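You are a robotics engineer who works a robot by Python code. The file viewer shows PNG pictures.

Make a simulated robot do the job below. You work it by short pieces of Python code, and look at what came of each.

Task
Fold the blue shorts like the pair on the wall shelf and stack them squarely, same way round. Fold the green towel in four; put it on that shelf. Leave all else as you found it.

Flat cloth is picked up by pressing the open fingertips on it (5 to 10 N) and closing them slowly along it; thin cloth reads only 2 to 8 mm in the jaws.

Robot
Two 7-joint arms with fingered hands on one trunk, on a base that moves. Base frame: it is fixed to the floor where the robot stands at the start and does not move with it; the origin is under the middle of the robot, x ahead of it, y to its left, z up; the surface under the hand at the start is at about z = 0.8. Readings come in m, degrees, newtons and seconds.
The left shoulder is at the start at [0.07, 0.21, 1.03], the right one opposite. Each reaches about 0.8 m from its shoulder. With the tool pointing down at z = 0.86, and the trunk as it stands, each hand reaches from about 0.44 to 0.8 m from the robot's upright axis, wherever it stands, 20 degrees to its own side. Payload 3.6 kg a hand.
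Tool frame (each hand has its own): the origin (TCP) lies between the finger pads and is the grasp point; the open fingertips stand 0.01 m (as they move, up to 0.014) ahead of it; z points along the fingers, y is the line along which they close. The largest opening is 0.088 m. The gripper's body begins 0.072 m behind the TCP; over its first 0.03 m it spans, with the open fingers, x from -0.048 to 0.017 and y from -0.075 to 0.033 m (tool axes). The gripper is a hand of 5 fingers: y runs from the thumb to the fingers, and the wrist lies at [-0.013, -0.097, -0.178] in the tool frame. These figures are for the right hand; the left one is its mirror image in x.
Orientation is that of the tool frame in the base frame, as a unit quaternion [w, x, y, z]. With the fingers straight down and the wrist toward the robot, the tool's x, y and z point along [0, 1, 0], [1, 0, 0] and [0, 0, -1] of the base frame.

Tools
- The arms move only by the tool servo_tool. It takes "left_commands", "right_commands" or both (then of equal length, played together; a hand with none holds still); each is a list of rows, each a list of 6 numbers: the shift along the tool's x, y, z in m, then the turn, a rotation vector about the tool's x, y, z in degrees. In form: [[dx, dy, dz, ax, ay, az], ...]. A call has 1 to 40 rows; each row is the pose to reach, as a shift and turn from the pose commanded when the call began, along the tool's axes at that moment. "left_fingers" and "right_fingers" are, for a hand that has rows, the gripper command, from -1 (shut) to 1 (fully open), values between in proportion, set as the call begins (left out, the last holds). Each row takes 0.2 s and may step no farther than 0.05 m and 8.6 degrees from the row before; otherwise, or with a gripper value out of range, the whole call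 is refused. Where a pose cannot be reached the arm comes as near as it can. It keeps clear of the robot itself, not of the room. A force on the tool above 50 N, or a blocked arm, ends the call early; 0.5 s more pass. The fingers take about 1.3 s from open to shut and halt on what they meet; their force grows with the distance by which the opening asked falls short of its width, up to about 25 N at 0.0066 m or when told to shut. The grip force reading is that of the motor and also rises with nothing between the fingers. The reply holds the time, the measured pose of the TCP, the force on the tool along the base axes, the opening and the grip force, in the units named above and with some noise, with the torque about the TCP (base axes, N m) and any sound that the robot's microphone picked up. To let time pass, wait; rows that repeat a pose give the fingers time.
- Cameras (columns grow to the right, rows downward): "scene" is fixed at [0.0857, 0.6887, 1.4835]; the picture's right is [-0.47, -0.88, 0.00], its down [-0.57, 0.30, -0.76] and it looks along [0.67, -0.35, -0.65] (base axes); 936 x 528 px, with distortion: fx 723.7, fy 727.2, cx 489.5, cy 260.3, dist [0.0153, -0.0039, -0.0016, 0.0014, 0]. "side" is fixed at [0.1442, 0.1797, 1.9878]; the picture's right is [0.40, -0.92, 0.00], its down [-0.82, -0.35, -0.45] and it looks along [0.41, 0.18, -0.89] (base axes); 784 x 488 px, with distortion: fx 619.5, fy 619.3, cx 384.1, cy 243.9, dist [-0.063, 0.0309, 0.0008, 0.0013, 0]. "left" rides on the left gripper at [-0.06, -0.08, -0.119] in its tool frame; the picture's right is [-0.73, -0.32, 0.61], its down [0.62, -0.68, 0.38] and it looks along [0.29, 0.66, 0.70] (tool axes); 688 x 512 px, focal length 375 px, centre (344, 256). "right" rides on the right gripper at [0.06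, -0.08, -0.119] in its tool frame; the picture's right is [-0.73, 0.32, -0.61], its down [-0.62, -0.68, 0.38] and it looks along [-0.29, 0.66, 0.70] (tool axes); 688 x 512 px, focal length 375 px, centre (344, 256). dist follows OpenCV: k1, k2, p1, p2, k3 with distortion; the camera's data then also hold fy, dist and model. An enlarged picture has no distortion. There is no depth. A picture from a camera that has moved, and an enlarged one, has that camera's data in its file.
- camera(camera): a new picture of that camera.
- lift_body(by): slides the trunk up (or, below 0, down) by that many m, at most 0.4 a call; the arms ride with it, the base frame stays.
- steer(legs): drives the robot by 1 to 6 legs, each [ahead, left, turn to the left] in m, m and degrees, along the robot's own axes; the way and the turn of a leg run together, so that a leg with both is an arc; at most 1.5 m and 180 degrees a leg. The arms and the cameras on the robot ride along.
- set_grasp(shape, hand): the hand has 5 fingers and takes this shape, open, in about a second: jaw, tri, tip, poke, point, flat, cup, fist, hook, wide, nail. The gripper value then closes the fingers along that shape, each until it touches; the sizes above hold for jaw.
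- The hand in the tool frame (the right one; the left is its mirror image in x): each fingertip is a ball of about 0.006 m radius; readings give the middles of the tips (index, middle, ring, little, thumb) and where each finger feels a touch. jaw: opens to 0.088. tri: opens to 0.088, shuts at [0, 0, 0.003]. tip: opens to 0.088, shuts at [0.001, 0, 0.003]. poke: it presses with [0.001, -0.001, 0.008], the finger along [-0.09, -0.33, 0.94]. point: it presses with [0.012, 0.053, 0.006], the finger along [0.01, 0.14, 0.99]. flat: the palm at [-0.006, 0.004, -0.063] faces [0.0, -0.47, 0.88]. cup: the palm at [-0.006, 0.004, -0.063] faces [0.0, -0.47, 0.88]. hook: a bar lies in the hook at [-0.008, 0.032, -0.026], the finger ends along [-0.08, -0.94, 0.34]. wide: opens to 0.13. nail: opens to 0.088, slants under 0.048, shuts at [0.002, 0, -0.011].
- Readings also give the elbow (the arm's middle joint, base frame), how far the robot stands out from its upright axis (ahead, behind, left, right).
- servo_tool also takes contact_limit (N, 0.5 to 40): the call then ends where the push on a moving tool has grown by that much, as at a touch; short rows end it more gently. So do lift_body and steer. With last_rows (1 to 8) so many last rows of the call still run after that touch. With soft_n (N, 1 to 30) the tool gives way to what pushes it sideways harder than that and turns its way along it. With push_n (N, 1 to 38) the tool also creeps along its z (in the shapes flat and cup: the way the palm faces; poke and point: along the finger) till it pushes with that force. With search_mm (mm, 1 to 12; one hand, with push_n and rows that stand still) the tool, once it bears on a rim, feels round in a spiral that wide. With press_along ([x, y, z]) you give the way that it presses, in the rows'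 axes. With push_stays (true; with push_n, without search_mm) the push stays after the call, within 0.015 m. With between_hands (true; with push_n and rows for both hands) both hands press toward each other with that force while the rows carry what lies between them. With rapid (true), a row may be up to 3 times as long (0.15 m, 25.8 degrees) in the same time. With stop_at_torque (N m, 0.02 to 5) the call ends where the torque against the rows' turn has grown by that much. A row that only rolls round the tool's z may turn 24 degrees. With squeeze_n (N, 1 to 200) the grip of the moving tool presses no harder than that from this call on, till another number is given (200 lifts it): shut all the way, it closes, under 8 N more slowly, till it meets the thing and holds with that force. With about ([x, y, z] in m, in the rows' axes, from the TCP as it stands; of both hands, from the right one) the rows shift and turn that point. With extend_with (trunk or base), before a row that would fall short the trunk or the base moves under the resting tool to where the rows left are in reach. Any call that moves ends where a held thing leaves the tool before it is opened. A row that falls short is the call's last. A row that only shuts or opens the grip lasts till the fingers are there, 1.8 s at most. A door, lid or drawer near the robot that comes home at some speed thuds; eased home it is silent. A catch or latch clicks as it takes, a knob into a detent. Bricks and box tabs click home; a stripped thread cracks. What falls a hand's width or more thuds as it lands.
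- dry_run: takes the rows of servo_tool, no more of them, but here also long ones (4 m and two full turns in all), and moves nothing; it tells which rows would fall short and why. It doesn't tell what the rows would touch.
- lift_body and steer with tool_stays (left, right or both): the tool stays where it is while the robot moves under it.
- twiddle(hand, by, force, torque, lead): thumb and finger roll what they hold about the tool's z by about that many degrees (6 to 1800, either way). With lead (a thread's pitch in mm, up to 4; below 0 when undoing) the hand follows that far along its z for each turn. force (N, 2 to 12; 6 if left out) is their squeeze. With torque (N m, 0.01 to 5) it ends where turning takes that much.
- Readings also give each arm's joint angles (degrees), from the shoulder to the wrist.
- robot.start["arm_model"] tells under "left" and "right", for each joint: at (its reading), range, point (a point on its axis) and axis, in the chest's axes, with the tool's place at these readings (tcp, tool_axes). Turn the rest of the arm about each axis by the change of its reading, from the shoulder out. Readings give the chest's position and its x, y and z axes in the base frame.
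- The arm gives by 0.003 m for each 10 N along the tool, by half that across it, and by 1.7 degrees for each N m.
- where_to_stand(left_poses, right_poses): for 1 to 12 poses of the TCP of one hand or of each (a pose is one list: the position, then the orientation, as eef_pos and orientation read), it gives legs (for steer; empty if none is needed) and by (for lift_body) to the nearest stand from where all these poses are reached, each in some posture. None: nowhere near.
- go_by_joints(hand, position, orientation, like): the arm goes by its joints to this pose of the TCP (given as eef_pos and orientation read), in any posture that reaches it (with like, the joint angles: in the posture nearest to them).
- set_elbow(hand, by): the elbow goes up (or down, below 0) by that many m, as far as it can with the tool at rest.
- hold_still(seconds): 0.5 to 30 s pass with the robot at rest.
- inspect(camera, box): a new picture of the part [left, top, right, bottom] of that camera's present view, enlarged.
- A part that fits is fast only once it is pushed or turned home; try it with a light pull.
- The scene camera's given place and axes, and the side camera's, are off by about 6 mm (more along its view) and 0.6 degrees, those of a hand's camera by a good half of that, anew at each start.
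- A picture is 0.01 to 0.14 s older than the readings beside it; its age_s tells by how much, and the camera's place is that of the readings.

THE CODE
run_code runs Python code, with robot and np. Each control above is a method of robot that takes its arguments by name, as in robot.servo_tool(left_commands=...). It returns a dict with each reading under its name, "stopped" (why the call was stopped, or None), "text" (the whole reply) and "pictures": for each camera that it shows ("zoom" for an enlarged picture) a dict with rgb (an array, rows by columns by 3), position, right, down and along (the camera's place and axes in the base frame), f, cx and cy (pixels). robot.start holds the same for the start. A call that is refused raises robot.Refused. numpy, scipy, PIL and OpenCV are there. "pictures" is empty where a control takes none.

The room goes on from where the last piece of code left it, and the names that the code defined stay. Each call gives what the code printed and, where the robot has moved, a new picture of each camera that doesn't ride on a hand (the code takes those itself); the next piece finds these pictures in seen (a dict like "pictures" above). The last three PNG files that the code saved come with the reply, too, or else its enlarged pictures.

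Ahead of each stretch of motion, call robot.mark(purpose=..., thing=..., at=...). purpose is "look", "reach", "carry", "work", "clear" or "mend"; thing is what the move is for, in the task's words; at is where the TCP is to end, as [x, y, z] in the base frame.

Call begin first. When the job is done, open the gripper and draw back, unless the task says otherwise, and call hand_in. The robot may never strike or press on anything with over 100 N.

Request:
begin()

```text
The code runs in /workdir/runs/start0.
clock: 0.0
left_eef_pos: [0.3676, 0.434, 0.9626]
left_orientation: [0.001, 0.708, 0.707, -0.001]
left_wrist_force: [0.0, 0.0, 0.0]
left_torque: [0.0, 0.0, 0.0]
left_finger_gap: 0.0877
left_grasp_force: 0.0
left_shape: jaw
left_fingertips: [[-0.0057, 0.0489, 0.0019], [0.0086, 0.0497, 0.0028], [0.0227, 0.0499, -0.0003], [0.036, 0.0485, -0.0158], [0.0, -0.0498, 0.0008]]
left_joint angles: [-66.2, 73.8, 94.5, 125.3, 88.2, -81.0, 19.3]
left_elbow: [0.016, 0.513, 1.009]
right_eef_pos: [0.5666, 0.0483, 1.0058]
right_orientation: [-0.001, 0.708, 0.706, -0.001]
right_wrist_force: [0.0, 0.0, 0.0]
right_torque: [0.0, 0.0, 0.0]
right_finger_gap: 0.0876
right_grasp_force: 0.2
right_shape: jaw
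right_fingertips: [[0.0047, 0.0489, 0.002], [-0.0086, 0.05, 0.0029], [-0.0231, 0.0497, 0.0004], [-0.0356, 0.0483, -0.0156], [-0.0005, -0.0498, 0.0007]]
right_joint angles: [115.4, 9.5, -95.7, 81.4, -100.3, 80.9, -106.5]
right_elbow: [0.349, -0.233, 1.16]
trunk travel left (down, up): [-0.566, 0.374]
robot x, y, heading: [0.0026, 0.0012, 0.1]
stands out: [0.63, 0.27, 0.58, 0.29]
chest position: [0.0022, 0.0018, 1.0302]
chest axes: [[1.0, 0.0, -0.0021], [0.0, 1.0, -0.0017], [0.0021, 0.0017, 1.0]]
at 0 s; pictures: scene, side
```

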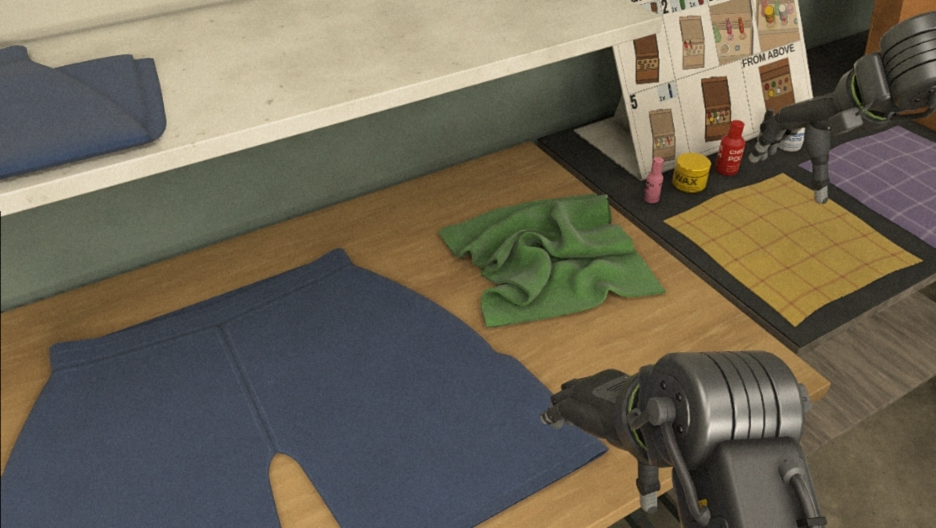

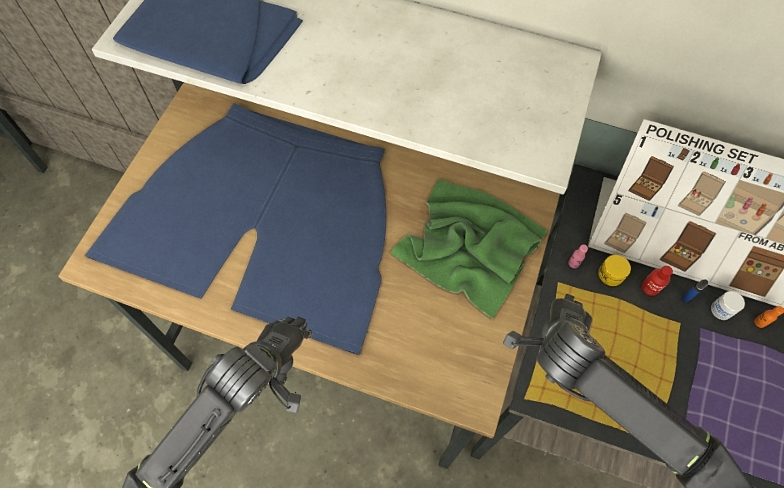

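```python
import json
print(robot.start.keys())
print(robot.start['arm_model'])
for k,v in robot.start['pictures'].items():
    print(k,{a:b for a,b in v.items() if a!='rgb'})
from PIL import Image
r=robot.inspect(camera='side',box=[90,0,330,110]); Image.fromarray(r['pictures']['zoom']['rgb']).save('a.png')
print({a:b for a,b in r['pictures']['zoom'].items() if a!='rgb'})
r=robot.inspect(camera='scene',box=[0,20,240,220]); Image.fromarray(r['pictures']['zoom']['rgb']).save('b.png')
r=robot.inspect(camera='side',box=[370,160,570,330]); Image.fromarray(r['pictures']['zoom']['rgb']).save('c.png')
```

```text
dict_keys(['stopped', 'text', 'clock', 'left_eef_pos', 'left_orientation', 'left_wrist_force', 'left_torque', 'left_finger_gap', 'left_grasp_force', 'left_shape', 'left_fingertips', 'left_joint angles', 'left_elbow', 'right_eef_pos', 'right_orientation', 'right_wrist_force', 'right_torque', 'right_finger_gap', 'right_grasp_force', 'right_shape', 'right_fingertips', 'right_joint angles', 'right_elbow', 'trunk travel left (down, up)', 'robot x, y, heading', 'stands out', 'chest position', 'chest axes', 'pictures', 'arm_model'])
{'left': {'at': [-66.23, 73.82, 94.48, 125.29, 88.17, -81.01, 19.33], 'range': [[-66.0, 170.0], [-23.0, 147.0], [-147.0, 147.0], [2.0, 144.0], [-164.0, 164.0], [-81.0, 81.0], [-172.0, 172.0]], 'point': [[0.0678, 0.1406, 0.0005], [0.0678, 0.2085, 0.0006], [0.0444, 0.2969, -0.0096], [0.0142, 0.5113, -0.0201], [0.1002, 0.5081, 0.0259], [0.2658, 0.443, 0.113], [0.2991, 0.4431, 0.0692]], 'axis': [[0.0, -1.0, -0.0017], [0.4049, 0.0016, -0.9143], [0.2549, -0.9606, 0.1112], [0.4723, 0.0233, -0.8811], [-0.8359, 0.3288, -0.4394], [-0.2642, -0.9429, -0.2029], [-0.6057, -0.0014, 0.7957]], 'slides': [False, False, False, False, False, False, False], 'tcp': [0.3635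, 0.4308, -0.0644], 'tool_axes': [[0.0009, 1.0, 0.0025], [1.0, -0.001, 0.0049], [0.0049, 0.0025, -1.0]]}, 'right': {'at': [115.42, 9.54, -95.68, 81.43, -100.33, 80.85, -106.54], 'range': [[-66.0, 170.0], [-23.0, 147.0], [-147.0, 147.0], [2.0, 144.0], [-164.0, 164.0], [-81.0, 81.0], [-172.0, 172.0]], 'point': [[0.0678, -0.1441, 0.0], [0.0678, -0.212, -0.0001], [0.1497, -0.2274, 0.039], [0.3463, -0.2345, 0.1298], [0.4011, -0.1555, 0.1465], [0.4649, 0.0318, 0.1558], [0.4981, 0.0319, 0.1119]], 'axis': [[0.0, -1.0, -0.0017], [0.4311, 0.0015, -0.9023], [0.8898, -0.1665, 0.4249], [-0.4142, 0.0961, 0.9051], [0.322, 0.9456, 0.047], [-0.7633, 0.2886, -0.578], [0.6042, 0.0019, -0.7969]], 'slides': [False, False, False, False, False, False, False], 'tcp': [0.5623, 0.0449, -0.0217], 'tool_axes': [[0.0021, 1.0, 0.004], [1.0, -0.0021, 0.0029], [0.0029, 0.004, -1.0]]}}
scene {'position': array([0.0857, 0.6887, 1.4835]), 'right': array([-0.4663, -0.8847,  0.    ]), 'down': array([-0.5735,  0.3023, -0.7614]), 'along': array([ 0.6735, -0.355 , -0.6483]), 'f': 723.7, 'cx': 489.5, 'cy': 260.3, 'fy': 727.2, 'dist': array([ 0.0153, -0.0039, -0.0016,  0.0014,  0.    ]), 'model': 'radial', 'age_s': 0.083}
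right {'position': array([0.4872, 0.1077, 1.1256]), 'right': array([ 0.3244, -0.726 ,  0.6063]), 'down': array([-0.6822, -0.6237, -0.3817]), 'along': array([ 0.6553, -0.2898, -0.6976]), 'f': 375.2, 'cx': 344.0, 'cy': 256.0, 'age_s': 0.051}
left {'position': array([0.2879, 0.3754, 1.0818]), 'right': array([-0.3224, -0.7272, -0.6061]), 'down': array([-0.682 ,  0.6223, -0.3841]), 'along': array([ 0.6565,  0.2896, -0.6966]), 'f': 375.2, 'cx': 344.0, 'cy': 256.0, 'age_s': 0.025}
side {'position': array([0.1442, 0.1797, 1.9878]), 'right': array([ 0.3954, -0.9185,  0.    ]), 'down': array([-0.8213, -0.3536, -0.4476]), 'along': array([ 0.4112,  0.177 , -0.8942]), 'f': 619.5, 'cx': 384.1, 'cy': 243.9, 'fy': 619.3, 'dist': array([-0.063 ,  0.0309,  0.0008,  0.0013,  0.    ]), 'model': 'radial', 'age_s': 0.093}
{'position': array([0.1442, 0.1797, 1.9878]), 'right': array([ 0.3954, -0.9185,  0.    ]), 'down': array([-0.8213, -0.3536, -0.4476]), 'along': array([ 0.4112,  0.177 , -0.8942]), 'f': 1968.5, 'cx': 956.7, 'cy': 816.7, 'age_s': 0.093}
at 0 s; pictures: a.png, b.png, c.png
```

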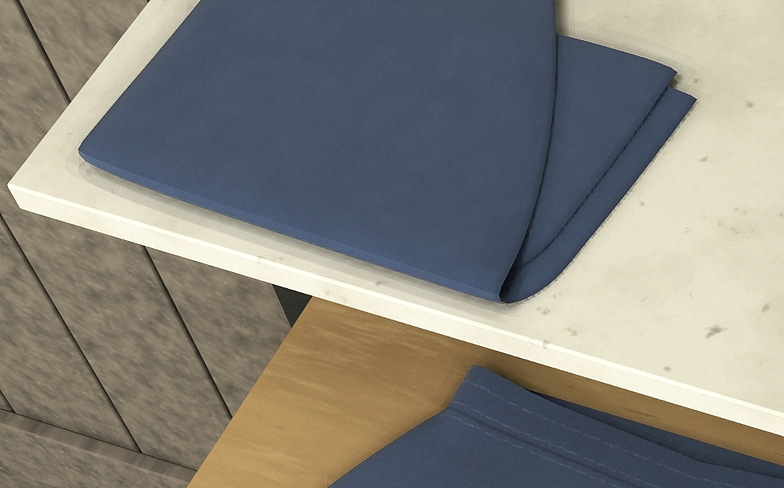

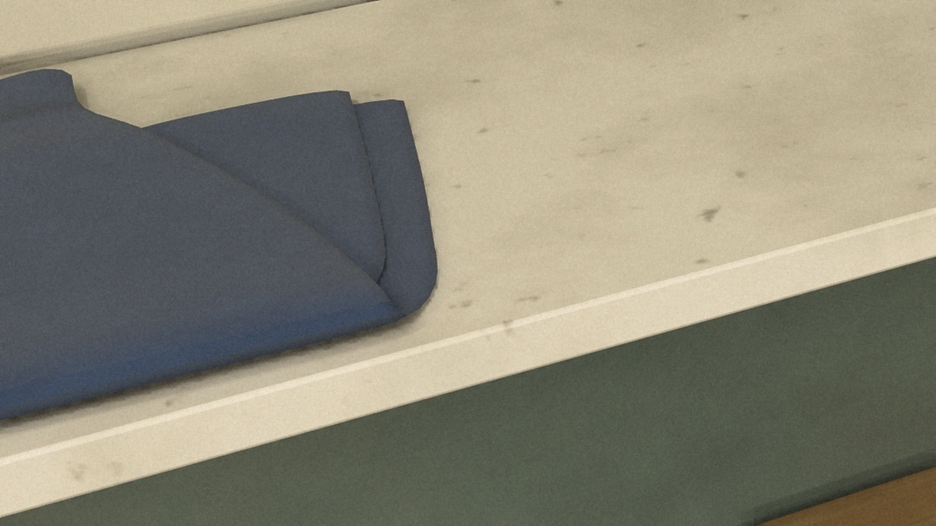

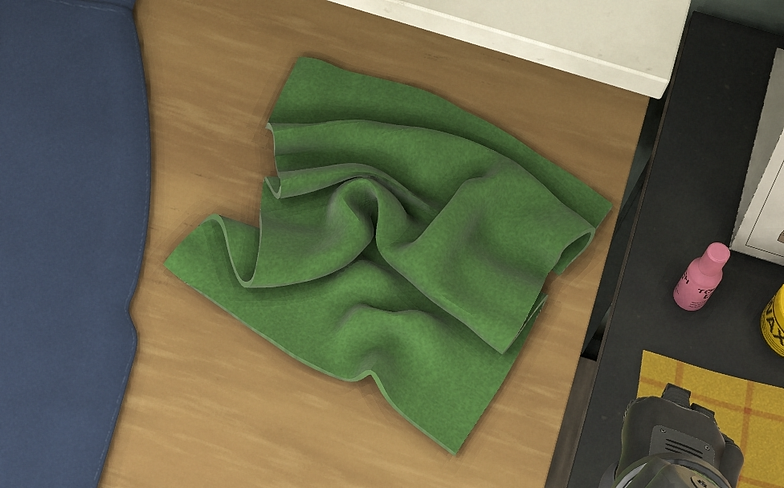

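```python
import cv2
from scipy.spatial.transform import Rotation as R
np.set_printoptions(precision=4,suppress=True)
def K_of(p):
    return np.array([[p['f'],0,p['cx']],[0,p.get('fy',p['f']),p['cy']],[0,0,1.]])
def axes(p): return np.array([p['right'],p['down'],p['along']],float).T
def ray(p,uv):
    d=p.get('dist',None)
    n=cv2.undistortPoints(np.array([[uv]],float),K_of(p),None if d is None else np.array(d,float))[0,0]
    v=axes(p)@np.array([n[0],n[1],1.]); return np.array(p['position'],float),v/np.linalg.norm(v)
def onz(p,uv,z):
    o,v=ray(p,uv); return o+v*(z-o[2])/v[2]
def proj(p,X):
    X=np.atleast_2d(np.array(X,float)); c=(X-np.array(p['position']))@axes(p)
    d=p.get('dist',None)
    u,_=cv2.projectPoints(c,np.zeros(3),np.zeros(3),K_of(p),None if d is None else np.array(d,float))
    return u[:,0]
def tri(*obs):
    A=np.zeros((3,3));b=np.zeros(3);rs=[]
    for p,uv in obs:
        o,v=ray(p,uv);M=np.eye(3)-np.outer(v,v);A+=M;b+=M@o;rs.append((o,M))
    X=np.linalg.solve(A,b);return X,[round(float(np.linalg.norm(M@(X-o))),4) for o,M in rs]
def cam(c): return robot.camera(camera=c)['pictures'][c]
def zoom(c,box,name=None):
    p=robot.inspect(camera=c,box=box)['pictures']['zoom']
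    if name: Image.fromarray(p['rgb']).save(name)
    return p
def save(p,name,s=1):
    im=Image.fromarray(p['rgb'])
    if s!=1: im=im.resize((int(im.width*s),int(im.height*s)),Image.LANCZOS)
    im.save(name)
def ortho(p,z,xr,yr,res=0.001,name=None,grid=0.05):
    # top view: image up = +x, image left = +y
    xs=np.arange(xr[1],xr[0],-res);ys=np.arange(yr[1],yr[0],-res)
    Xg,Yg=np.meshgrid(xs,ys,indexing='ij')
    P=np.stack([Xg,Yg,np.full_like(Xg,z)],-1).reshape(-1,3)
    c=(P-np.array(p['position']))@axes(p)
    x=c[:,0]/c[:,2];y=c[:,1]/c[:,2]
    d=p.get('dist',None)
    if d is not None:
        r2=x*x+y*y;k=1+d[0]*r2+d[1]*r2**2+d[4]*r2**3
        x,y=x*k+2*d[2]*x*y+d[3]*(r2+2*x*x),y*k+d[2]*(r2+2*y*y)+2*d[3]*x*y
    u=(x*p['f']+p['cx']);v=(y*p.get('fy',p['f'])+p['cy'])
    u[c[:,2]<=0]=-10
    im=cv2.remap(np.ascontiguousarray(p['rgb']),u.reshape(Xg.shape).astype(np.float32),v.reshape(Xg.shape).astype(np.float32),cv2.INTER_CUBIC)
    raw=im.copy()
    if grid:
        ov=im.copy()
        for gx in np.arange(np.ceil(xr[0]/grid)*grid,xr[1],grid):
            i=int(round((xr[1]-gx)/res));cv2.line(ov,(0,i),(im.shape[1],i),(255,255,255),1)
        for gy in np.arange(np.ceil(yr[0]/grid)*grid,yr[1],grid):
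            j=int(round((yr[1]-gy)/res));cv2.line(ov,(j,0),(j,im.shape[0]),(255,255,255),1)
        im=cv2.addWeighted(ov,0.3,im,0.7,0)
        for gx in np.arange(np.ceil(xr[0]/grid)*grid,xr[1],grid):
            i=int(round((xr[1]-gx)/res));cv2.putText(im,'%.2f'%gx,(2,i-2),0,0.4,(255,0,0),1)
        for gy in np.arange(np.ceil(yr[0]/grid)*grid,yr[1],grid):
            j=int(round((yr[1]-gy)/res));cv2.putText(im,'%.2f'%gy,(j+2,12),0,0.4,(255,0,0),1)
    if name: Image.fromarray(im).save(name)
    return raw
S0={c:cam(c) for c in ['scene','side','left','right']}
save(S0['left'],'a.png',1.3);save(S0['right'],'b.png',1.3)
sc,sd=S0['scene'],S0['side']
for n,a,b in [('waistR',(343,248),(384,149)),('waistL',(52,345),(234,103)),('hemR',(607,449),(360,354)),('crotch',(281,453),(252,228)),('towel nr',(664,292),(494,318)),('towel nl',(486,326),(390,252)),('towel fl',(439,233),(440,179)),('towel fr',(607,195),(547,231)),('table nr',(830,385),(494,436)),('sample a',(153,58),(302,20)),('sample b',(131,54),(296,11)),('shelf fr',(661,19),(565,189))]:
    print(n,*tri((sc,a),(sd,b)))
```

```text
waistR [0.8974 0.5028 0.8244] [0.0041, 0.0041]
waistL [0.8769 0.8815 0.8301] [0.0037, 0.0037]
hemR [0.4417 0.3587 0.8179] [0.0024, 0.0024]
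crotch [0.5947 0.6765 0.8317] [0.0058, 0.0058]
towel nr [0.6164 0.1431 0.8128] [0.0027, 0.0027]
towel nl [0.666  0.3904 0.8201] [0.0028, 0.0028]
towel fl [0.8808 0.3593 0.8107] [0.0042, 0.0042]
towel fr [0.8289 0.0992 0.8318] [0.011, 0.011]
table nr [0.398  0.0681 0.8096] [0.0031, 0.0031]
sample a [0.8976 0.6693 1.1476] [0.0038, 0.0038]
sample b [0.9118 0.6887 1.1504] [0.0038, 0.0038]
shelf fr [0.736  0.1183 1.1426] [0.0022, 0.0022]
at 0 s; pictures: a.png, b.png
```

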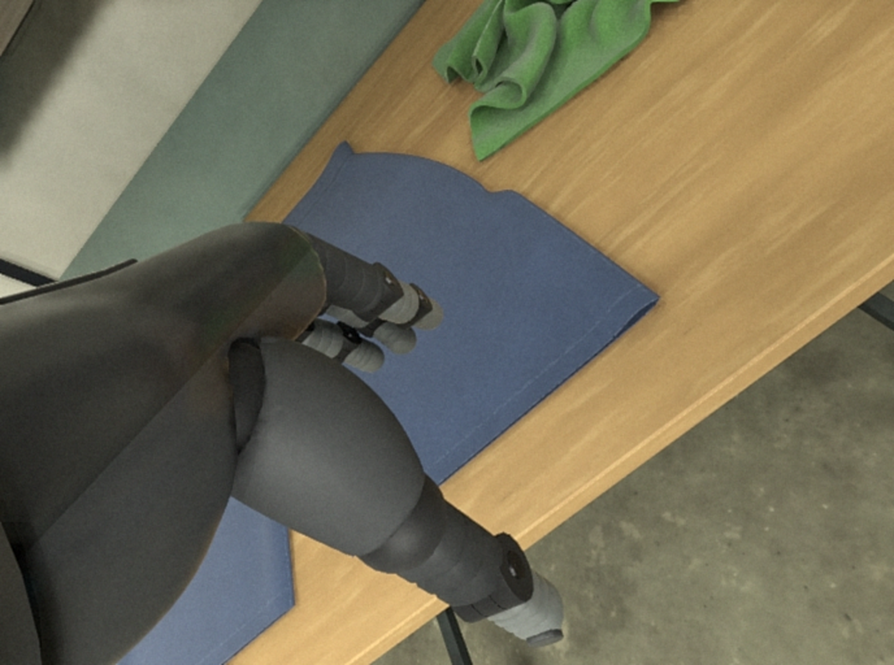

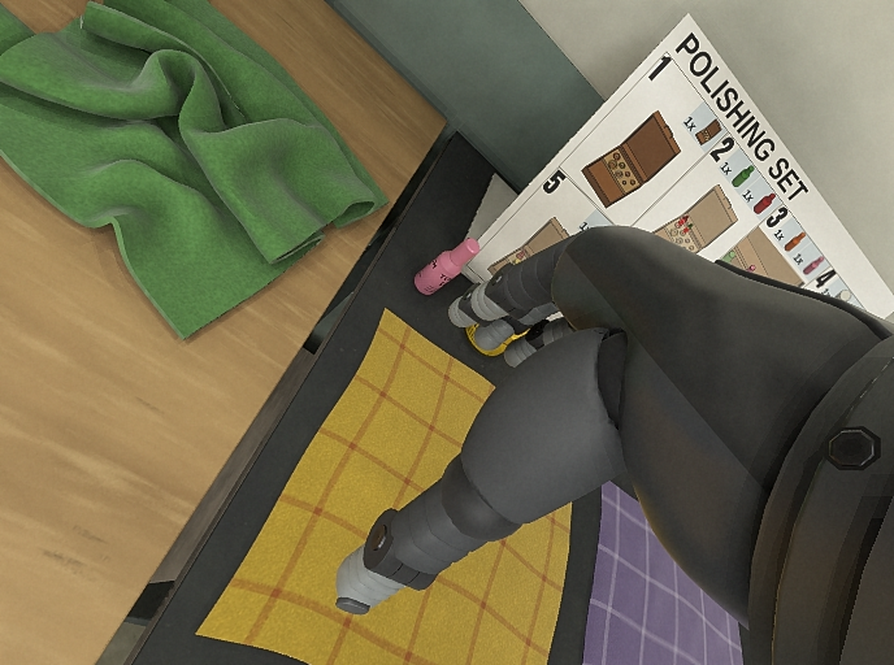

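```python
ortho(sd,0.815,(0.3,1.1),(0.0,1.15),0.001,'a.png')
ortho(sc,0.815,(0.3,1.1),(0.0,1.15),0.001,'b.png')
a=ortho(sd,1.15,(0.65,1.1),(0.5,1.1),0.001,'t1.png')
a=ortho(sc,1.15,(0.65,1.1),(0.5,1.1),0.001,'t2.png')
Image.fromarray(np.hstack([np.array(Image.open('t1.png')),np.array(Image.open('t2.png'))])).save('c.png')
```

```text
at 0 s; pictures: t1.png, t2.png, c.png
```

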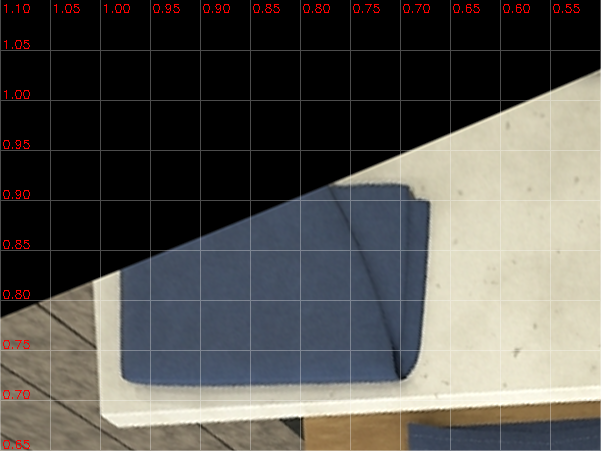

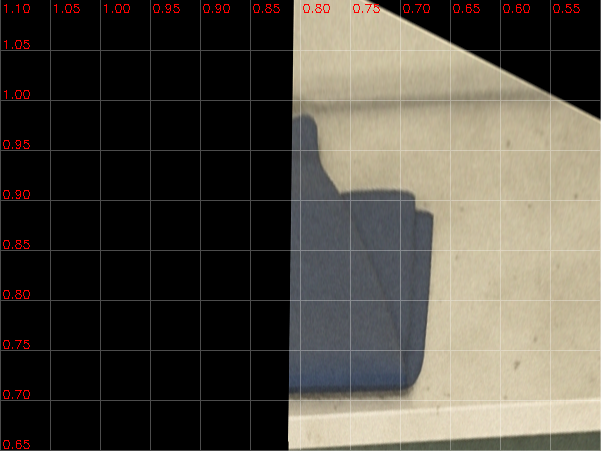

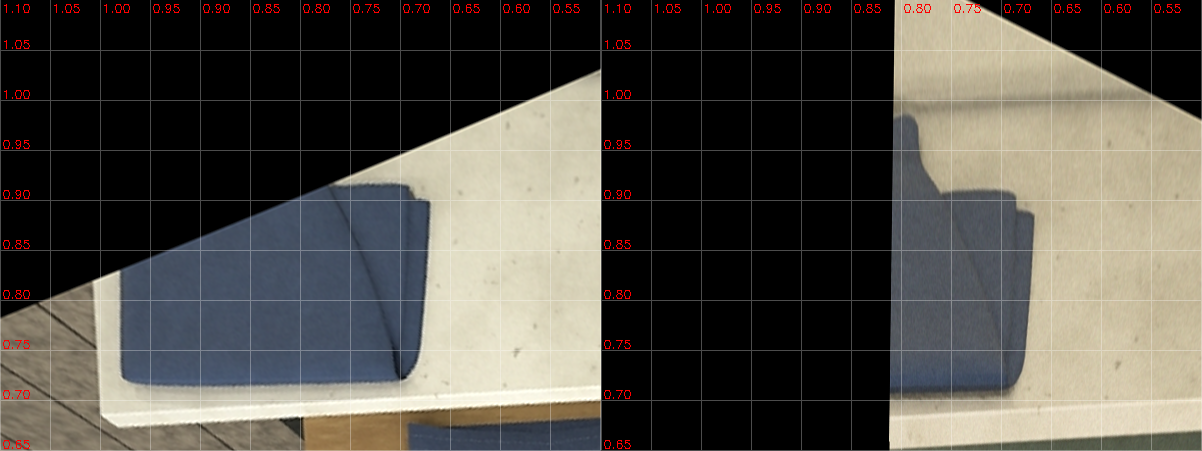

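View /workdir/runs/start0/a.png

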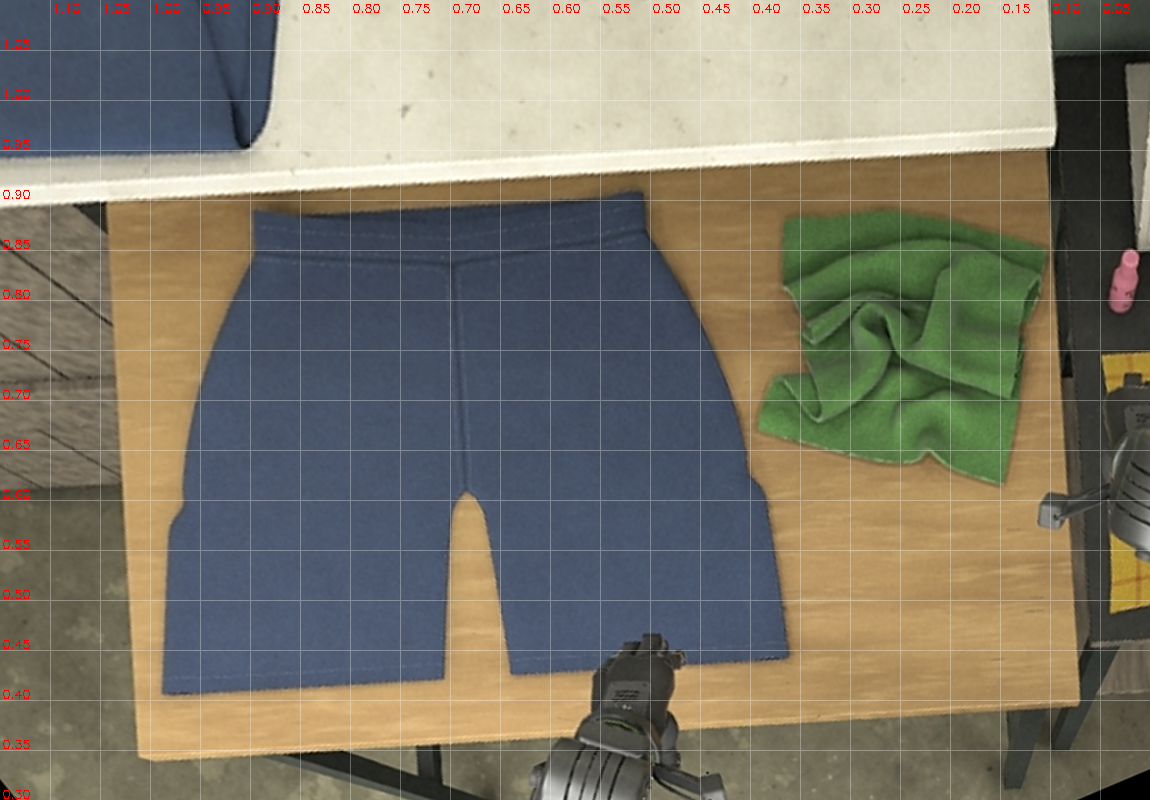

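View /workdir/runs/start0/b.png

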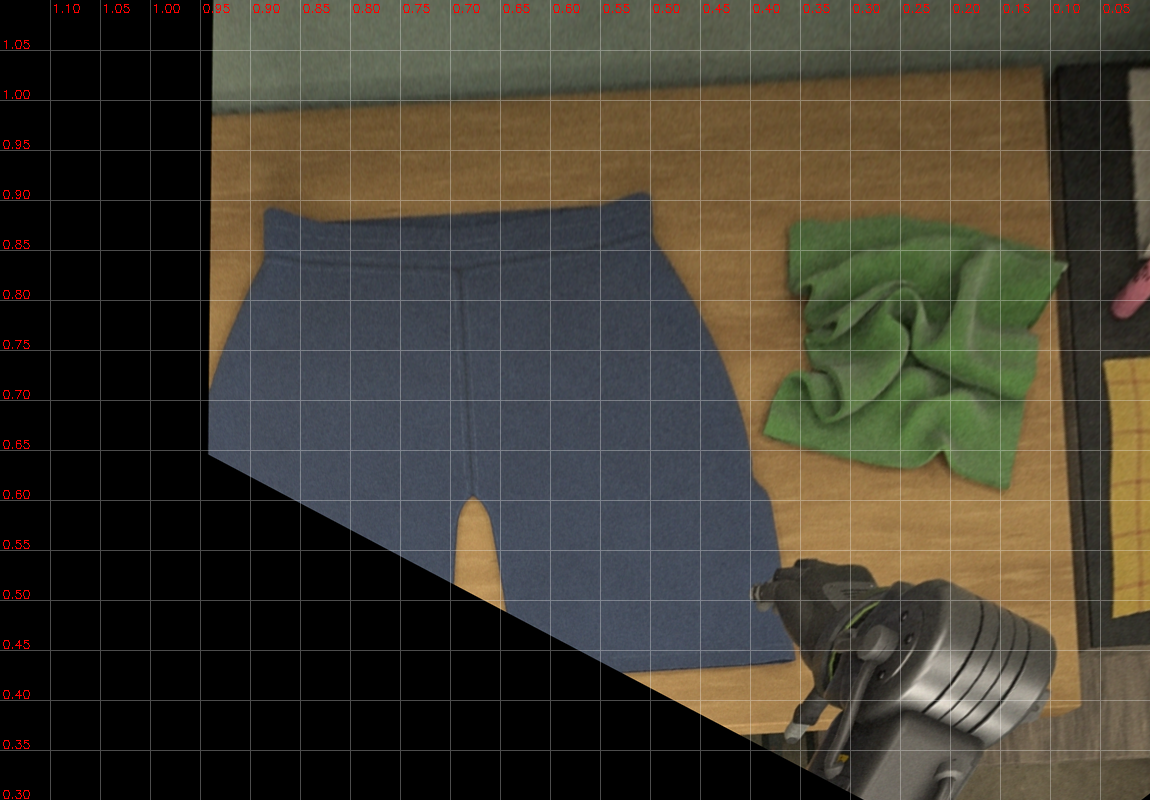

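```python
def enh(p,name,g=2.2):
    a=p['rgb'].astype(float)
    a=np.clip(a*g-30,0,255).astype(np.uint8); Image.fromarray(a).save(name)
z1=zoom('scene',[0,35,170,131]);enh(z1,'a.png')
z2=zoom('side',[195,0,325,90]);enh(z2,'b.png')
z3=zoom('side',[90,0,220,81]);enh(z3,'c.png')
print(onz(sd,(43,170),0),onz(sd,(187,368),0),onz(sd,(445,465),0),onz(sd,(478,455),0))
```

```text
[0.8289 1.9224 0.    ] [0.3829 0.9884 0.    ] [0.4362 0.1026 0.    ] [0.5038 0.0195 0.    ]
at 0 s; pictures: a.png, b.png, c.png
```

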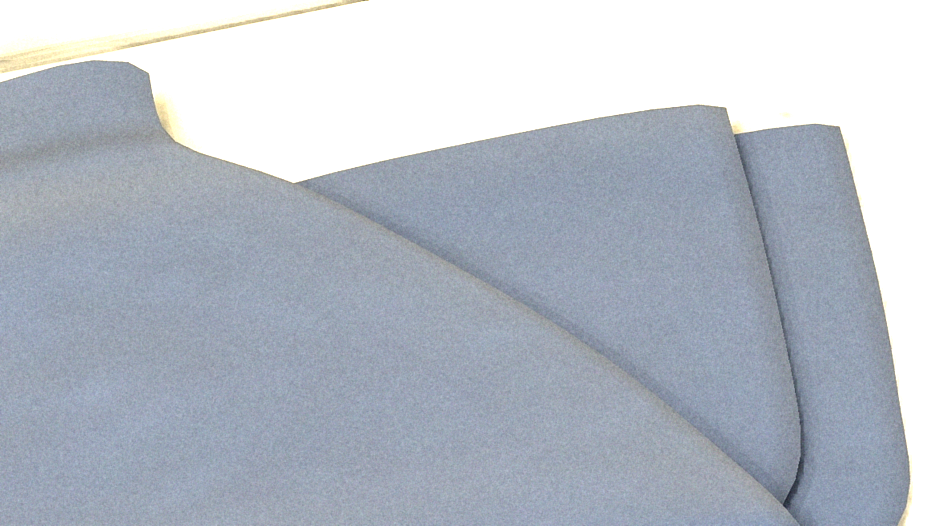

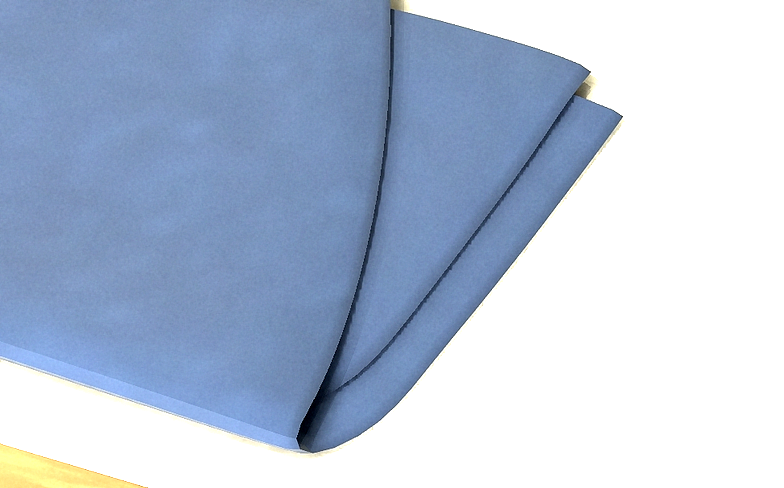

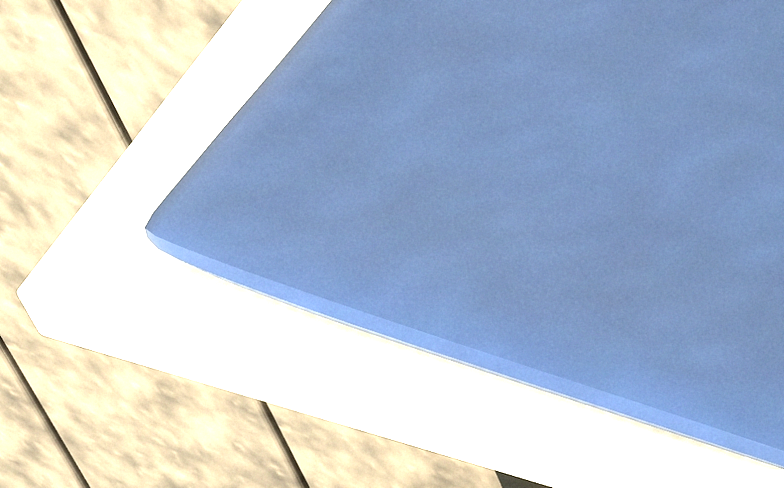

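```python
from scipy.optimize import least_squares
AM=robot.start['arm_model']
def rotm(a,t):
    x,y,z=a;c=np.cos(t);s=np.sin(t);C=1-c
    return np.array([[c+x*x*C,x*y*C-z*s,x*z*C+y*s],[y*x*C+z*s,c+y*y*C,y*z*C-x*s],[z*x*C-y*s,z*y*C+x*s,c+z*z*C]])
MOD={}
for h in AM:
    m=AM[h];ax=np.array(m['axis']);ax/=np.linalg.norm(ax,axis=1)[:,None]
    MOD[h]=dict(at=np.array(m['at']),rng=np.array(m['range']),pt=np.array(m['point']),ax=ax,tcp=np.array(m['tcp']),R=R.from_matrix(np.array(m['tool_axes']).T).as_matrix())
def fk(h,q):
    m=MOD[h];Rm=np.eye(3);t=np.zeros(3);pts=[];axs=[]
    for i in range(7):
        pts.append(Rm@m['pt'][i]+t);axs.append(Rm@m['ax'][i])
        Ri=rotm(m['ax'][i],np.radians(q[i]-m['at'][i]))
        t=Rm@(m['pt'][i]-Ri@m['pt'][i])+t;Rm=Rm@Ri
    return Rm@m['tcp']+t,Rm@m['R'],np.array(pts),np.array(axs)
def Rz(d): return rotm([0,0,1],np.radians(d))
def Rx(d): return rotm([1,0,0],np.radians(d))
def Ry(d): return rotm([0,1,0],np.radians(d))
DOWN=np.array([[0,1,0],[1,0,0],[0,0,-1.]]).T
def tool(yaw=0,pitch=0,roll=0):
    # yaw: heading of tool y (thumb->fingers); pitch>0: fingers swing forward (wrist lower); roll about the closing line
    return Rz(yaw)@Ry(-pitch)@Rx(roll)@DOWN
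def quat(M): 
    q=R.from_matrix(M).as_quat();return [float(q[3]),float(q[0]),float(q[1]),float(q[2])]
def mat(q): return R.from_quat([q[1],q[2],q[3],q[0]]).as_matrix()
for h in MOD:
    p,Rm,pts,axs=fk(h,np.zeros(7));print(h,p,'\n',pts,'\n',axs)
def arm_sols(h,p,Rm,n=24):
    # all postures for a TCP pose in chest frame, by random starts
    out=[];m=MOD[h];rs=np.random.RandomState(0)
    for k in range(n):
        q=m['rng'][:,0]+rs.rand(7)*(m['rng'][:,1]-m['rng'][:,0])
        q,e=ik(h,p,Rm,q)
        if e<1e-3: out.append(q)
    return out
def jac(h,q):
    p,Rm,pts,axs=fk(h,q);J=np.vstack([np.cross(axs,p-pts).T,axs.T*0.2]);return p,Rm,pts,J
def ik(h,p,Rm,q0,it=60,mid=0.0):
    m=MOD[h];q=np.array(q0,float);lo,hi=m['rng'].T
    for k in range(it):
        pc,Rc,pts,J=jac(h,q)
        e=np.r_[p-pc,0.2*R.from_matrix(Rm@Rc.T).as_rotvec()]
        if np.linalg.norm(e)<2e-4 and (mid==0 or k>8):break
        free=np.ones(7)
        for _ in range(3):
            Jf=J*free;Ji=Jf.T@np.linalg.inv(Jf@Jf.T+1e-4*np.eye(6));dq=Ji@e
            if mid and k<8:
                s=(q-(lo+hi)/2)/((hi-lo)/2);g=-mid*s**5*free;dq+=g-Ji@(Jf@g)
            bad=((q<=lo)&(dq<0))|((q>=hi)&(dq>0))
            if not bad.any():break
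            free[bad]=0
        dq=np.degrees(dq);dq*=min(1,20/np.abs(dq).max());q=np.clip(q+dq,lo,hi)
    pc,Rc,pts,J=jac(h,q);e=np.r_[p-pc,0.2*R.from_matrix(Rm@Rc.T).as_rotvec()]
    return q,np.linalg.norm(e)
print(robot.where_to_stand(left_poses=[[0.44,0.96,0.815]+quat(tool(93))],right_poses=[[0.86,0.87,0.815]+quat(tool(93))]))
```

```text
left [ 0.0399  0.1973 -0.7979] 
 [[ 0.0678  0.1406  0.0005]
 [ 0.0678  0.2085  0.0006]
 [ 0.068   0.2087 -0.0914]
 [ 0.0975  0.2091 -0.3062]
 [ 0.0687  0.2092 -0.3994]
 [ 0.0691  0.2096 -0.5975]
 [ 0.0692  0.2097 -0.6525]] 
 [[ 0.     -1.     -0.0017]
 [ 1.      0.      0.002 ]
 [-0.002  -0.0016  1.    ]
 [ 0.0001 -1.     -0.0016]
 [-0.0021 -0.0016  1.    ]
 [-0.     -1.     -0.0016]
 [-0.0021 -0.0015  1.    ]]
right [ 0.04   -0.1983 -0.7984] 
 [[ 0.0678 -0.1441  0.    ]
 [ 0.0678 -0.212  -0.0001]
 [ 0.068  -0.2119 -0.0922]
 [ 0.0976 -0.2116 -0.3068]
 [ 0.0687 -0.2115 -0.4   ]
 [ 0.0691 -0.2111 -0.5981]
 [ 0.0693 -0.2111 -0.6531]] 
 [[ 0.     -1.     -0.0017]
 [-1.     -0.     -0.0021]
 [ 0.0021  0.0017 -1.    ]
 [ 0.     -1.     -0.0017]
 [ 0.0021  0.0016 -1.    ]
 [-0.     -1.     -0.0016]
 [ 0.0022  0.0016 -1.    ]]
{'stopped': None, 'text': 'legs: [[0.3, 0.525, 0.0], [0.0, 0.0, 60.0]]\nby: 0.0', 'legs': [[0.3, 0.525, 0.0], [0.0, 0.0, 60.0]], 'by': 0.0, 'pictures': {}}
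at 0 s; pictures: scene, side
```

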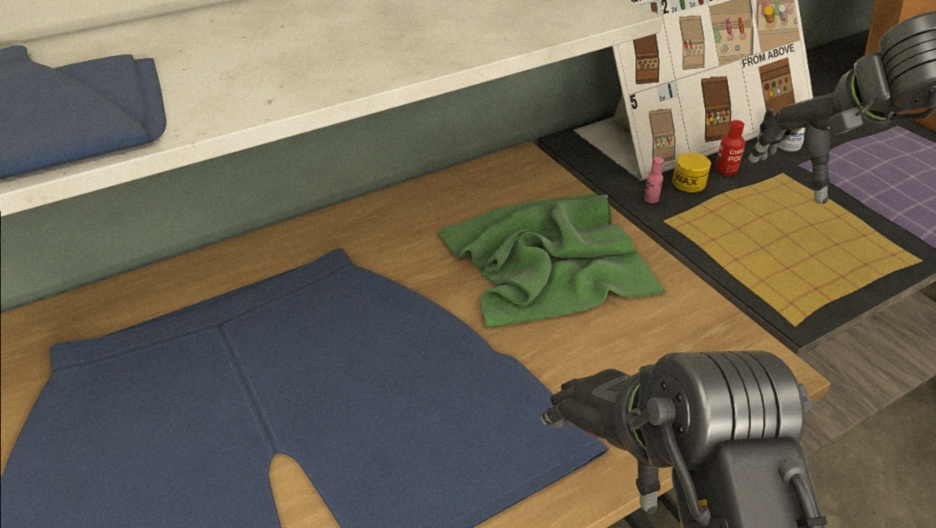

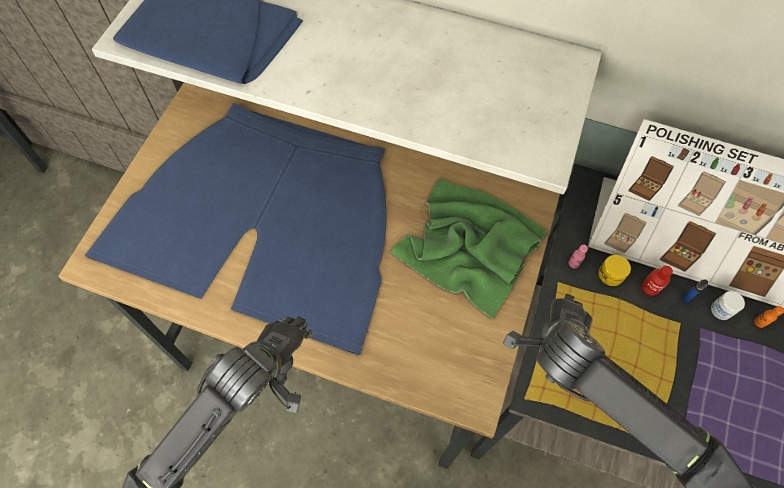

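```python
import warnings; warnings.filterwarnings('ignore')
TH=3.2; TO=np.array([0.606,0.681,0.0]); RT=Rz(TH)
def W(u,v,z): return TO+RT@np.array([u,v,z])
def Tf(p): return (np.array(p)-TO)@RT
Z0={h:fk(h,np.zeros(7)) for h in MOD}
PS=np.radians(np.arange(-180,180,6))
def wrap(a): return (a+180)%360-180
def sols(h,p,Rm):
    p0,R0,pts,axs=Z0[h];S=pts[1];E0=pts[3]-S;W0=pts[5]-S
    Rh=Rm@R0.T; Wt=p+Rh@(pts[5]-p0)-S; d=np.linalg.norm(Wt)
    qs=np.radians(np.arange(2,145,1.));F=W0-E0
    # about -y
    Wq=E0+np.stack([F[0]*np.cos(qs)-F[2]*np.sin(qs),np.full_like(qs,F[1]),F[0]*np.sin(qs)+F[2]*np.cos(qs)],1)
    D=np.linalg.norm(Wq,axis=1);i0=D.argmax()
    if d>D[i0] or d<D[-1]: return None
    q4=np.interp(-d,-D[i0:],qs[i0:]);R4=rotm([0,-1,0],q4);w=E0+R4@F
    a=np.cross(w,Wt);Ra=R.from_rotvec(a/np.linalg.norm(a)*np.arccos(np.clip(w@Wt/d/np.linalg.norm(w),-1,1)))
    Rs=R.from_rotvec(PS[:,None]*Wt/d)*Ra
    e=Rs.as_euler('YXZ',degrees=True);s=1 if h=='left' else -1
    Rw=(Rs*R.from_matrix(R4)).inv()*R.from_matrix(Rh);w3=Rw.as_euler('ZYZ',degrees=True)
    out=[];el=Rs.apply(E0)+S
    for b1 in (0,1):
        A=e if b1==0 else np.stack([wrap(e[:,0]+180),wrap(180-e[:,1]),wrap(e[:,2]+180)],1)
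        for b2 in (0,1):
            B=w3 if b2==0 else np.stack([wrap(w3[:,0]+180),-w3[:,1],wrap(w3[:,2]+180)],1)
            out.append(np.stack([-A[:,0],s*A[:,1],s*A[:,2],np.full(len(PS),np.degrees(q4)),s*B[:,0],-B[:,1],s*B[:,2]],1))
    Q=np.vstack(out);el=np.vstack([el]*4);lo,hi=MOD[h]['rng'].T
    mg=np.minimum(Q-lo,hi-Q).min(1);k=mg>0
    return Q[k],el[k],Wt+S,S,mg[k]
for h in MOD:
    Q,el,w,S,mg=sols(h,*fk(h,MOD[h]['at']*0.9)[:2]);i=np.abs(Q-MOD[h]['at']*0.9).max(1).argmin();print(Q[i],MOD[h]['at']*0.9)
print('shelf',Tf(onz(sd,(93,50),1.142)),Tf(onz(sd,(565,189),1.142)),Tf(onz(sd,(600,51),1.142)),'table',Tf(onz(sd,(59,276),.81)),Tf(onz(sd,(494,436),.81)),Tf(onz(sc,(537,141),.81)))
def boxd(P,lo,hi): 
    d=np.maximum(lo-P,P-hi);return np.linalg.norm(np.maximum(d,0),axis=-1)+np.minimum(d.max(-1),0)
SHELF=(np.array([0.10,-0.57,1.115]),np.array([0.45,0.32,1.145]));TABLE=(np.array([-0.245,-0.6,0.76]),np.array([0.45,0.35,0.81]))
def envd(P):
    T=(P-TO)@RT
    return np.minimum(np.minimum(boxd(T,*SHELF),boxd(T,*TABLE)),0.39-T[...,0])
def best(h,p,Rm,st,ret=False):
    bx,by,hd,tz=st;Rb=Rz(hd);c=np.array([bx,by,tz])
    s=sols(h,Rb.T@(p-c),Rb.T@Rm)
    if s is None or len(s[0])==0: return (-1,None,None) if ret else -1
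    Q,el,w,S,mg=s;t=np.linspace(0,1,7)[None,:,None]
    P=np.concatenate([S+(el[:,None]-S)*t,el[:,None]+(w-el[:,None])*t],1)
    cl=envd(P@Rb.T+c).min(1)-0.055
    body=boxd(P[:,4:],np.array([-0.1,-0.13,-0.9]),np.array([0.12,0.13,0.1])).min(1)-0.05
    sc_=np.minimum(np.minimum(mg/15,cl/0.04),np.minimum(body/0.04,(Q[:,3]-15)/25));i=sc_.argmax()
    return (sc_[i],Q[i],el[i]@Rb.T+c) if ret else sc_[i]
res=[]
for hd in (20,35,50,65):
  for bx in (0.08,0.14,0.2):
    for tz in (1.03,1.12,1.2):
      for yaw in (93,):
        A=[];B=[]
        for by in np.arange(0.0,0.9,0.05):
            st=(bx,by,hd,tz)
            A.append(min(best('right',W(0.255,0.17,.815),tool(yaw),st),best('left',W(-0.15,0.29,.815),tool(yaw),st)))
            B.append(min(best('right',W(0.255,-0.17,.83),tool(yaw,25),st),best('left',W(-0.15,-0.29,.83),tool(yaw,25),st)))
        A=np.array(A);B=np.array(B);ys=np.arange(0.0,0.9,0.05)
        print(hd,bx,tz,'start',ys[A>0.4][[0,-1]] if (A>0.4).any() else None,round(A.max(),2),'end',ys[B>0.4][[0,-1]] if (B>0.4).any() else None,round(B.max(),2))
```

```text
[-64.9994  66.4907  88.4257 112.729   80.6865 -70.6264  17.6431] [-59.607  66.438  85.032 112.761  79.353 -72.909  17.397]
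[105.8553   8.8215 -88.7092  73.3057 -87.6552  71.1076 -96.0713] [103.878   8.586 -86.112  73.287 -90.297  72.765 -95.886]
shelf [0.101 0.316 1.142] [ 0.1011 -0.5681  1.142 ] [ 0.4168 -0.565   1.142 ] table [-0.2415  0.3458  0.81  ] [-0.2389 -0.5997  0.81  ] [ 0.3942 -0.6102  0.81  ]
20 0.08 1.03 start None -1 end None -1
20 0.08 1.12 start None -1 end None -1
20 0.08 1.2 start None -1 end None -1
20 0.14 1.03 start None -1 end None -1
20 0.14 1.12 start None -1 end None -1
20 0.14 1.2 start None -1 end None -1
20 0.2 1.03 start [0.8  0.85] 0.67 end None -1
20 0.2 1.12 start [0.75 0.8 ] 0.56 end None -1
20 0.2 1.2 start None 0.39 end None -1.0
35 0.08 1.03 start None -1 end None -1
35 0.08 1.12 start None -1 end None -1
35 0.08 1.2 start None -1 end None -1
35 0.14 1.03 start [0.7  0.75] 0.75 end None -1
35 0.14 1.12 start [0.75 0.75] 0.44 end None -1
35 0.14 1.2 start None -1 end None -1
35 0.2 1.03 start [0.65 0.8 ] 0.86 end None -1
35 0.2 1.12 start [0.7  0.75] 0.6 end None -1
35 0.2 1.2 start None 0.37 end None -1.0
50 0.08 1.03 start None -1 end None -1
50 0.08 1.12 start None -1 end None -1
50 0.08 1.2 start None -1 end None -1
50 0.14 1.03 start [0.6 0.7] 0.76 end None -1
50 0.14 1.12 start [0.6  0.65] 0.51 end None -1
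50 0.14 1.2 start None 0.3 end None -1
50 0.2 1.03 start [0.5 0.7] 0.94 end None -1
50 0.2 1.12 start [0.5  0.65] 0.62 end None -1
50 0.2 1.2 start [0.55 0.65] 0.45 end None -1.0
65 0.08 1.03 start None -1 end None -1
65 0.08 1.12 start None -1 end None -1
65 0.08 1.2 start None -1 end None -1
65 0.14 1.03 start [0.5  0.55] 0.67 end None -1
65 0.14 1.12 start [0.55 0.55] 0.51 end None -1
65 0.14 1.2 start None 0.17 end None -1
65 0.2 1.03 start [0.45 0.6 ] 0.97 end None -1
65 0.2 1.12 start [0.45 0.6 ] 0.96 end None -1
65 0.2 1.2 start [0.5 0.6] 0.91 end None -1
at 0 s; pictures: none, as the robot has not moved
```

```python
ys=np.arange(-0.1,1.3,0.05)
def rng(A): 
    A=np.array(A);return ('%.2f..%.2f'%tuple(ys[A>0.4][[0,-1]]) if (A>0.4).any() else '   none   ')
for hd,far,near,yaws in ((45,'right','left',(93,70,50,30)),(60,'right','left',(93,70,50,30)),(-45,'left','right',(-87,-60,-30)),(-60,'left','right',(-87,-60,-30))):
  for bx in (0.10,0.15):
    for tz in (1.08,):
      for yaw in yaws:
        o=[]
        for h,u,v in ((far,0.255,0.17),(near,-0.15,0.29),(far,0.255,-0.17),(near,-0.15,-0.29)):
            o.append(rng([best(h,W(u,v,.815),tool(yaw),(bx,by,hd,tz)) for by in ys]))
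        print(hd,bx,tz,yaw,'start far/near',o[0],o[1],' end far/near',o[2],o[3])
```

```text
45 0.1 1.08 93 start far/near 0.75..0.95 0.30..0.65  end far/near    none    -0.10..0.05
45 0.1 1.08 70 start far/near 0.65..1.10 0.25..0.75  end far/near 0.35..0.70 -0.10..0.15
45 0.1 1.08 50 start far/near 0.60..1.15 0.25..0.75  end far/near 0.30..0.80 -0.10..0.20
45 0.1 1.08 30 start far/near 0.60..1.25 0.30..0.85  end far/near 0.25..0.85 -0.10..0.25
45 0.15 1.08 93 start far/near 0.60..1.05 0.25..0.70  end far/near 0.30..0.70 -0.10..0.10
45 0.15 1.08 70 start far/near 0.55..1.20 0.25..0.75  end far/near 0.25..0.80 -0.10..0.15
45 0.15 1.08 50 start far/near 0.55..1.25 0.25..0.75  end far/near 0.20..0.90 -0.10..0.20
45 0.15 1.08 30 start far/near 0.50..1.25 0.25..0.80  end far/near 0.20..0.95 -0.10..0.25
60 0.1 1.08 93 start far/near 0.65..0.95 0.40..0.55  end far/near 0.35..0.55 -0.10..-0.10
60 0.1 1.08 70 start far/near 0.55..1.10 0.35..0.65  end far/near 0.25..0.70 -0.10..0.05
60 0.1 1.08 50 start far/near 0.50..1.15 0.35..0.70  end far/near 0.20..0.80 -0.10..0.10
60 0.1 1.08 30 start far/near 0.50..1.20 0.35..0.80  end far/near 0.20..0.85 -0.10..0.20
60 0.15 1.08 93 start far/near 0.55..1.00 0.30..0.60  end far/near 0.20..0.65 -0.10..0.00
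60 0.15 1.08 70 start far/near 0.50..1.15 0.30..0.65  end far/near 0.15..0.80 -0.10..0.10
60 0.15 1.08 50 start far/near 0.45..1.20 0.30..0.70  end far/near 0.15..0.85 -0.10..0.15
60 0.15 1.08 30 start far/near 0.45..1.25 0.30..0.80  end far/near 0.15..0.90 -0.10..0.20
-45 0.1 1.08 -87 start far/near 0.75..1.00 1.25..1.25  end far/near 0.45..0.60 0.70..1.05
-45 0.1 1.08 -60 start far/near 0.60..1.10 1.20..1.25  end far/near 0.30..0.75 0.60..1.05
-45 0.1 1.08 -30 start far/near 0.50..1.15 1.10..1.25  end far/near 0.20..0.80 0.55..1.05
-45 0.15 1.08 -87 start far/near 0.65..1.15 1.25..1.25  end far/near 0.35..0.75 0.65..1.10
-45 0.15 1.08 -60 start far/near 0.50..1.20 1.15..1.25  end far/near 0.20..0.80 0.60..1.10
-45 0.15 1.08 -30 start far/near 0.45..1.20 1.10..1.25  end far/near 0.15..0.85 0.55..1.10
-60 0.1 1.08 -87 start far/near 0.75..1.10    none     end far/near 0.45..0.75 0.85..0.90
-60 0.1 1.08 -60 start far/near 0.60..1.20 1.25..1.25  end far/near 0.30..0.85 0.70..0.95
-60 0.1 1.08 -30 start far/near 0.55..1.20 1.15..1.25  end far/near 0.20..0.85 0.60..0.95
-60 0.15 1.08 -87 start far/near 0.70..1.20    none     end far/near 0.35..0.85 0.75..1.00
-60 0.15 1.08 -60 start far/near 0.55..1.25 1.25..1.25  end far/near 0.25..0.90 0.65..1.00
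-60 0.15 1.08 -30 start far/near 0.50..1.25 1.15..1.25  end far/near 0.15..0.90 0.55..1.00
at 0 s; pictures: none, as the robot has not moved
```

```python
for hd,far,near,yf,yn in ((15,'right','left',75,-80),(25,'right','left',75,-70),(35,'right','left',75,-60),(0,'right','left',70,-80),(-15,'left','right',-70,85),(-25,'left','right',-70,75),(-35,'left','right',-70,70),(0,'left','right',-65,85)):
  for bx in (0.10,0.15):
    for tz in (1.03,1.13):
        o=[]
        for h,u,v,yaw in ((far,0.245,0.17,yf),(near,-0.14,0.29,yn),(far,0.245,-0.17,yf),(near,-0.14,-0.29,yn)):
            o.append(rng([best(h,W(u,v,.815),tool(yaw),(bx,by,hd,tz)) for by in ys]))
        print(hd,bx,tz,'start far/near',o[0],o[1],' end far/near',o[2],o[3])
```

```text
15 0.1 1.03 start far/near    none    0.45..1.15  end far/near    none    -0.10..0.55
15 0.1 1.13 start far/near    none    0.45..1.15  end far/near    none    -0.10..0.55
15 0.15 1.03 start far/near 0.75..1.15 0.45..1.15  end far/near 0.50..0.75 -0.10..0.55
15 0.15 1.13 start far/near 0.80..1.10 0.45..1.15  end far/near 0.55..0.65 -0.10..0.60
25 0.1 1.03 start far/near 0.80..1.05 0.45..1.10  end far/near    none    -0.10..0.50
25 0.1 1.13 start far/near 0.90..0.95 0.45..1.10  end far/near    none    -0.10..0.50
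25 0.15 1.03 start far/near 0.70..1.15 0.40..1.10  end far/near 0.40..0.80 -0.10..0.50
25 0.15 1.13 start far/near 0.70..1.15 0.40..1.10  end far/near 0.40..0.75 -0.10..0.55
35 0.1 1.03 start far/near 0.70..1.10 0.45..1.05  end far/near 0.40..0.70 -0.10..0.45
35 0.1 1.13 start far/near 0.75..1.05 0.45..1.05  end far/near 0.50..0.65 -0.10..0.45
35 0.15 1.03 start far/near 0.60..1.15 0.40..1.05  end far/near 0.30..0.80 -0.10..0.45
35 0.15 1.13 start far/near 0.65..1.15 0.40..1.05  end far/near 0.35..0.80 -0.10..0.50
0 0.1 1.03 start far/near    none    0.45..1.25  end far/near    none    -0.10..0.65
0 0.1 1.13 start far/near    none    0.40..1.25  end far/near    none    -0.10..0.65
0 0.15 1.03 start far/near    none    0.45..1.25  end far/near    none    -0.10..0.65
0 0.15 1.13 start far/near    none    0.40..1.25  end far/near    none    -0.10..0.65
-15 0.1 1.03 start far/near    none    0.80..1.25  end far/near    none    0.20..0.85
-15 0.1 1.13 start far/near    none    0.80..1.25  end far/near    none    0.20..0.85
-15 0.15 1.03 start far/near 0.60..1.00 0.80..1.25  end far/near 0.30..0.60 0.20..0.90
-15 0.15 1.13 start far/near 0.60..0.95 0.75..1.25  end far/near 0.35..0.50 0.20..0.90
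-25 0.1 1.03 start far/near 0.65..0.95 0.85..1.25  end far/near 0.40..0.50 0.25..0.85
-25 0.1 1.13 start far/near 0.70..0.90 0.85..1.25  end far/near    none    0.25..0.90
-25 0.15 1.03 start far/near 0.55..1.05 0.85..1.25  end far/near 0.25..0.70 0.25..0.90
-25 0.15 1.13 start far/near 0.55..1.05 0.80..1.25  end far/near 0.25..0.65 0.25..0.90
-35 0.1 1.03 start far/near 0.60..1.05 0.90..1.25  end far/near 0.30..0.65 0.35..0.85
-35 0.1 1.13 start far/near 0.65..1.00 0.90..1.25  end far/near 0.40..0.60 0.30..0.85
-35 0.15 1.03 start far/near 0.55..1.15 0.90..1.25  end far/near 0.25..0.75 0.30..0.90
-35 0.15 1.13 start far/near 0.55..1.10 0.85..1.25  end far/near 0.25..0.75 0.30..0.90
0 0.1 1.03 start far/near    none    0.70..1.25  end far/near    none    0.10..0.90
0 0.1 1.13 start far/near    none    0.70..1.25  end far/near    none    0.10..0.90
0 0.15 1.03 start far/near 0.75..0.75 0.70..1.25  end far/near    none    0.10..0.90
0 0.15 1.13 start far/near    none    0.70..1.25  end far/near    none    0.10..0.95
at 0 s; pictures: none, as the robot has not moved
```

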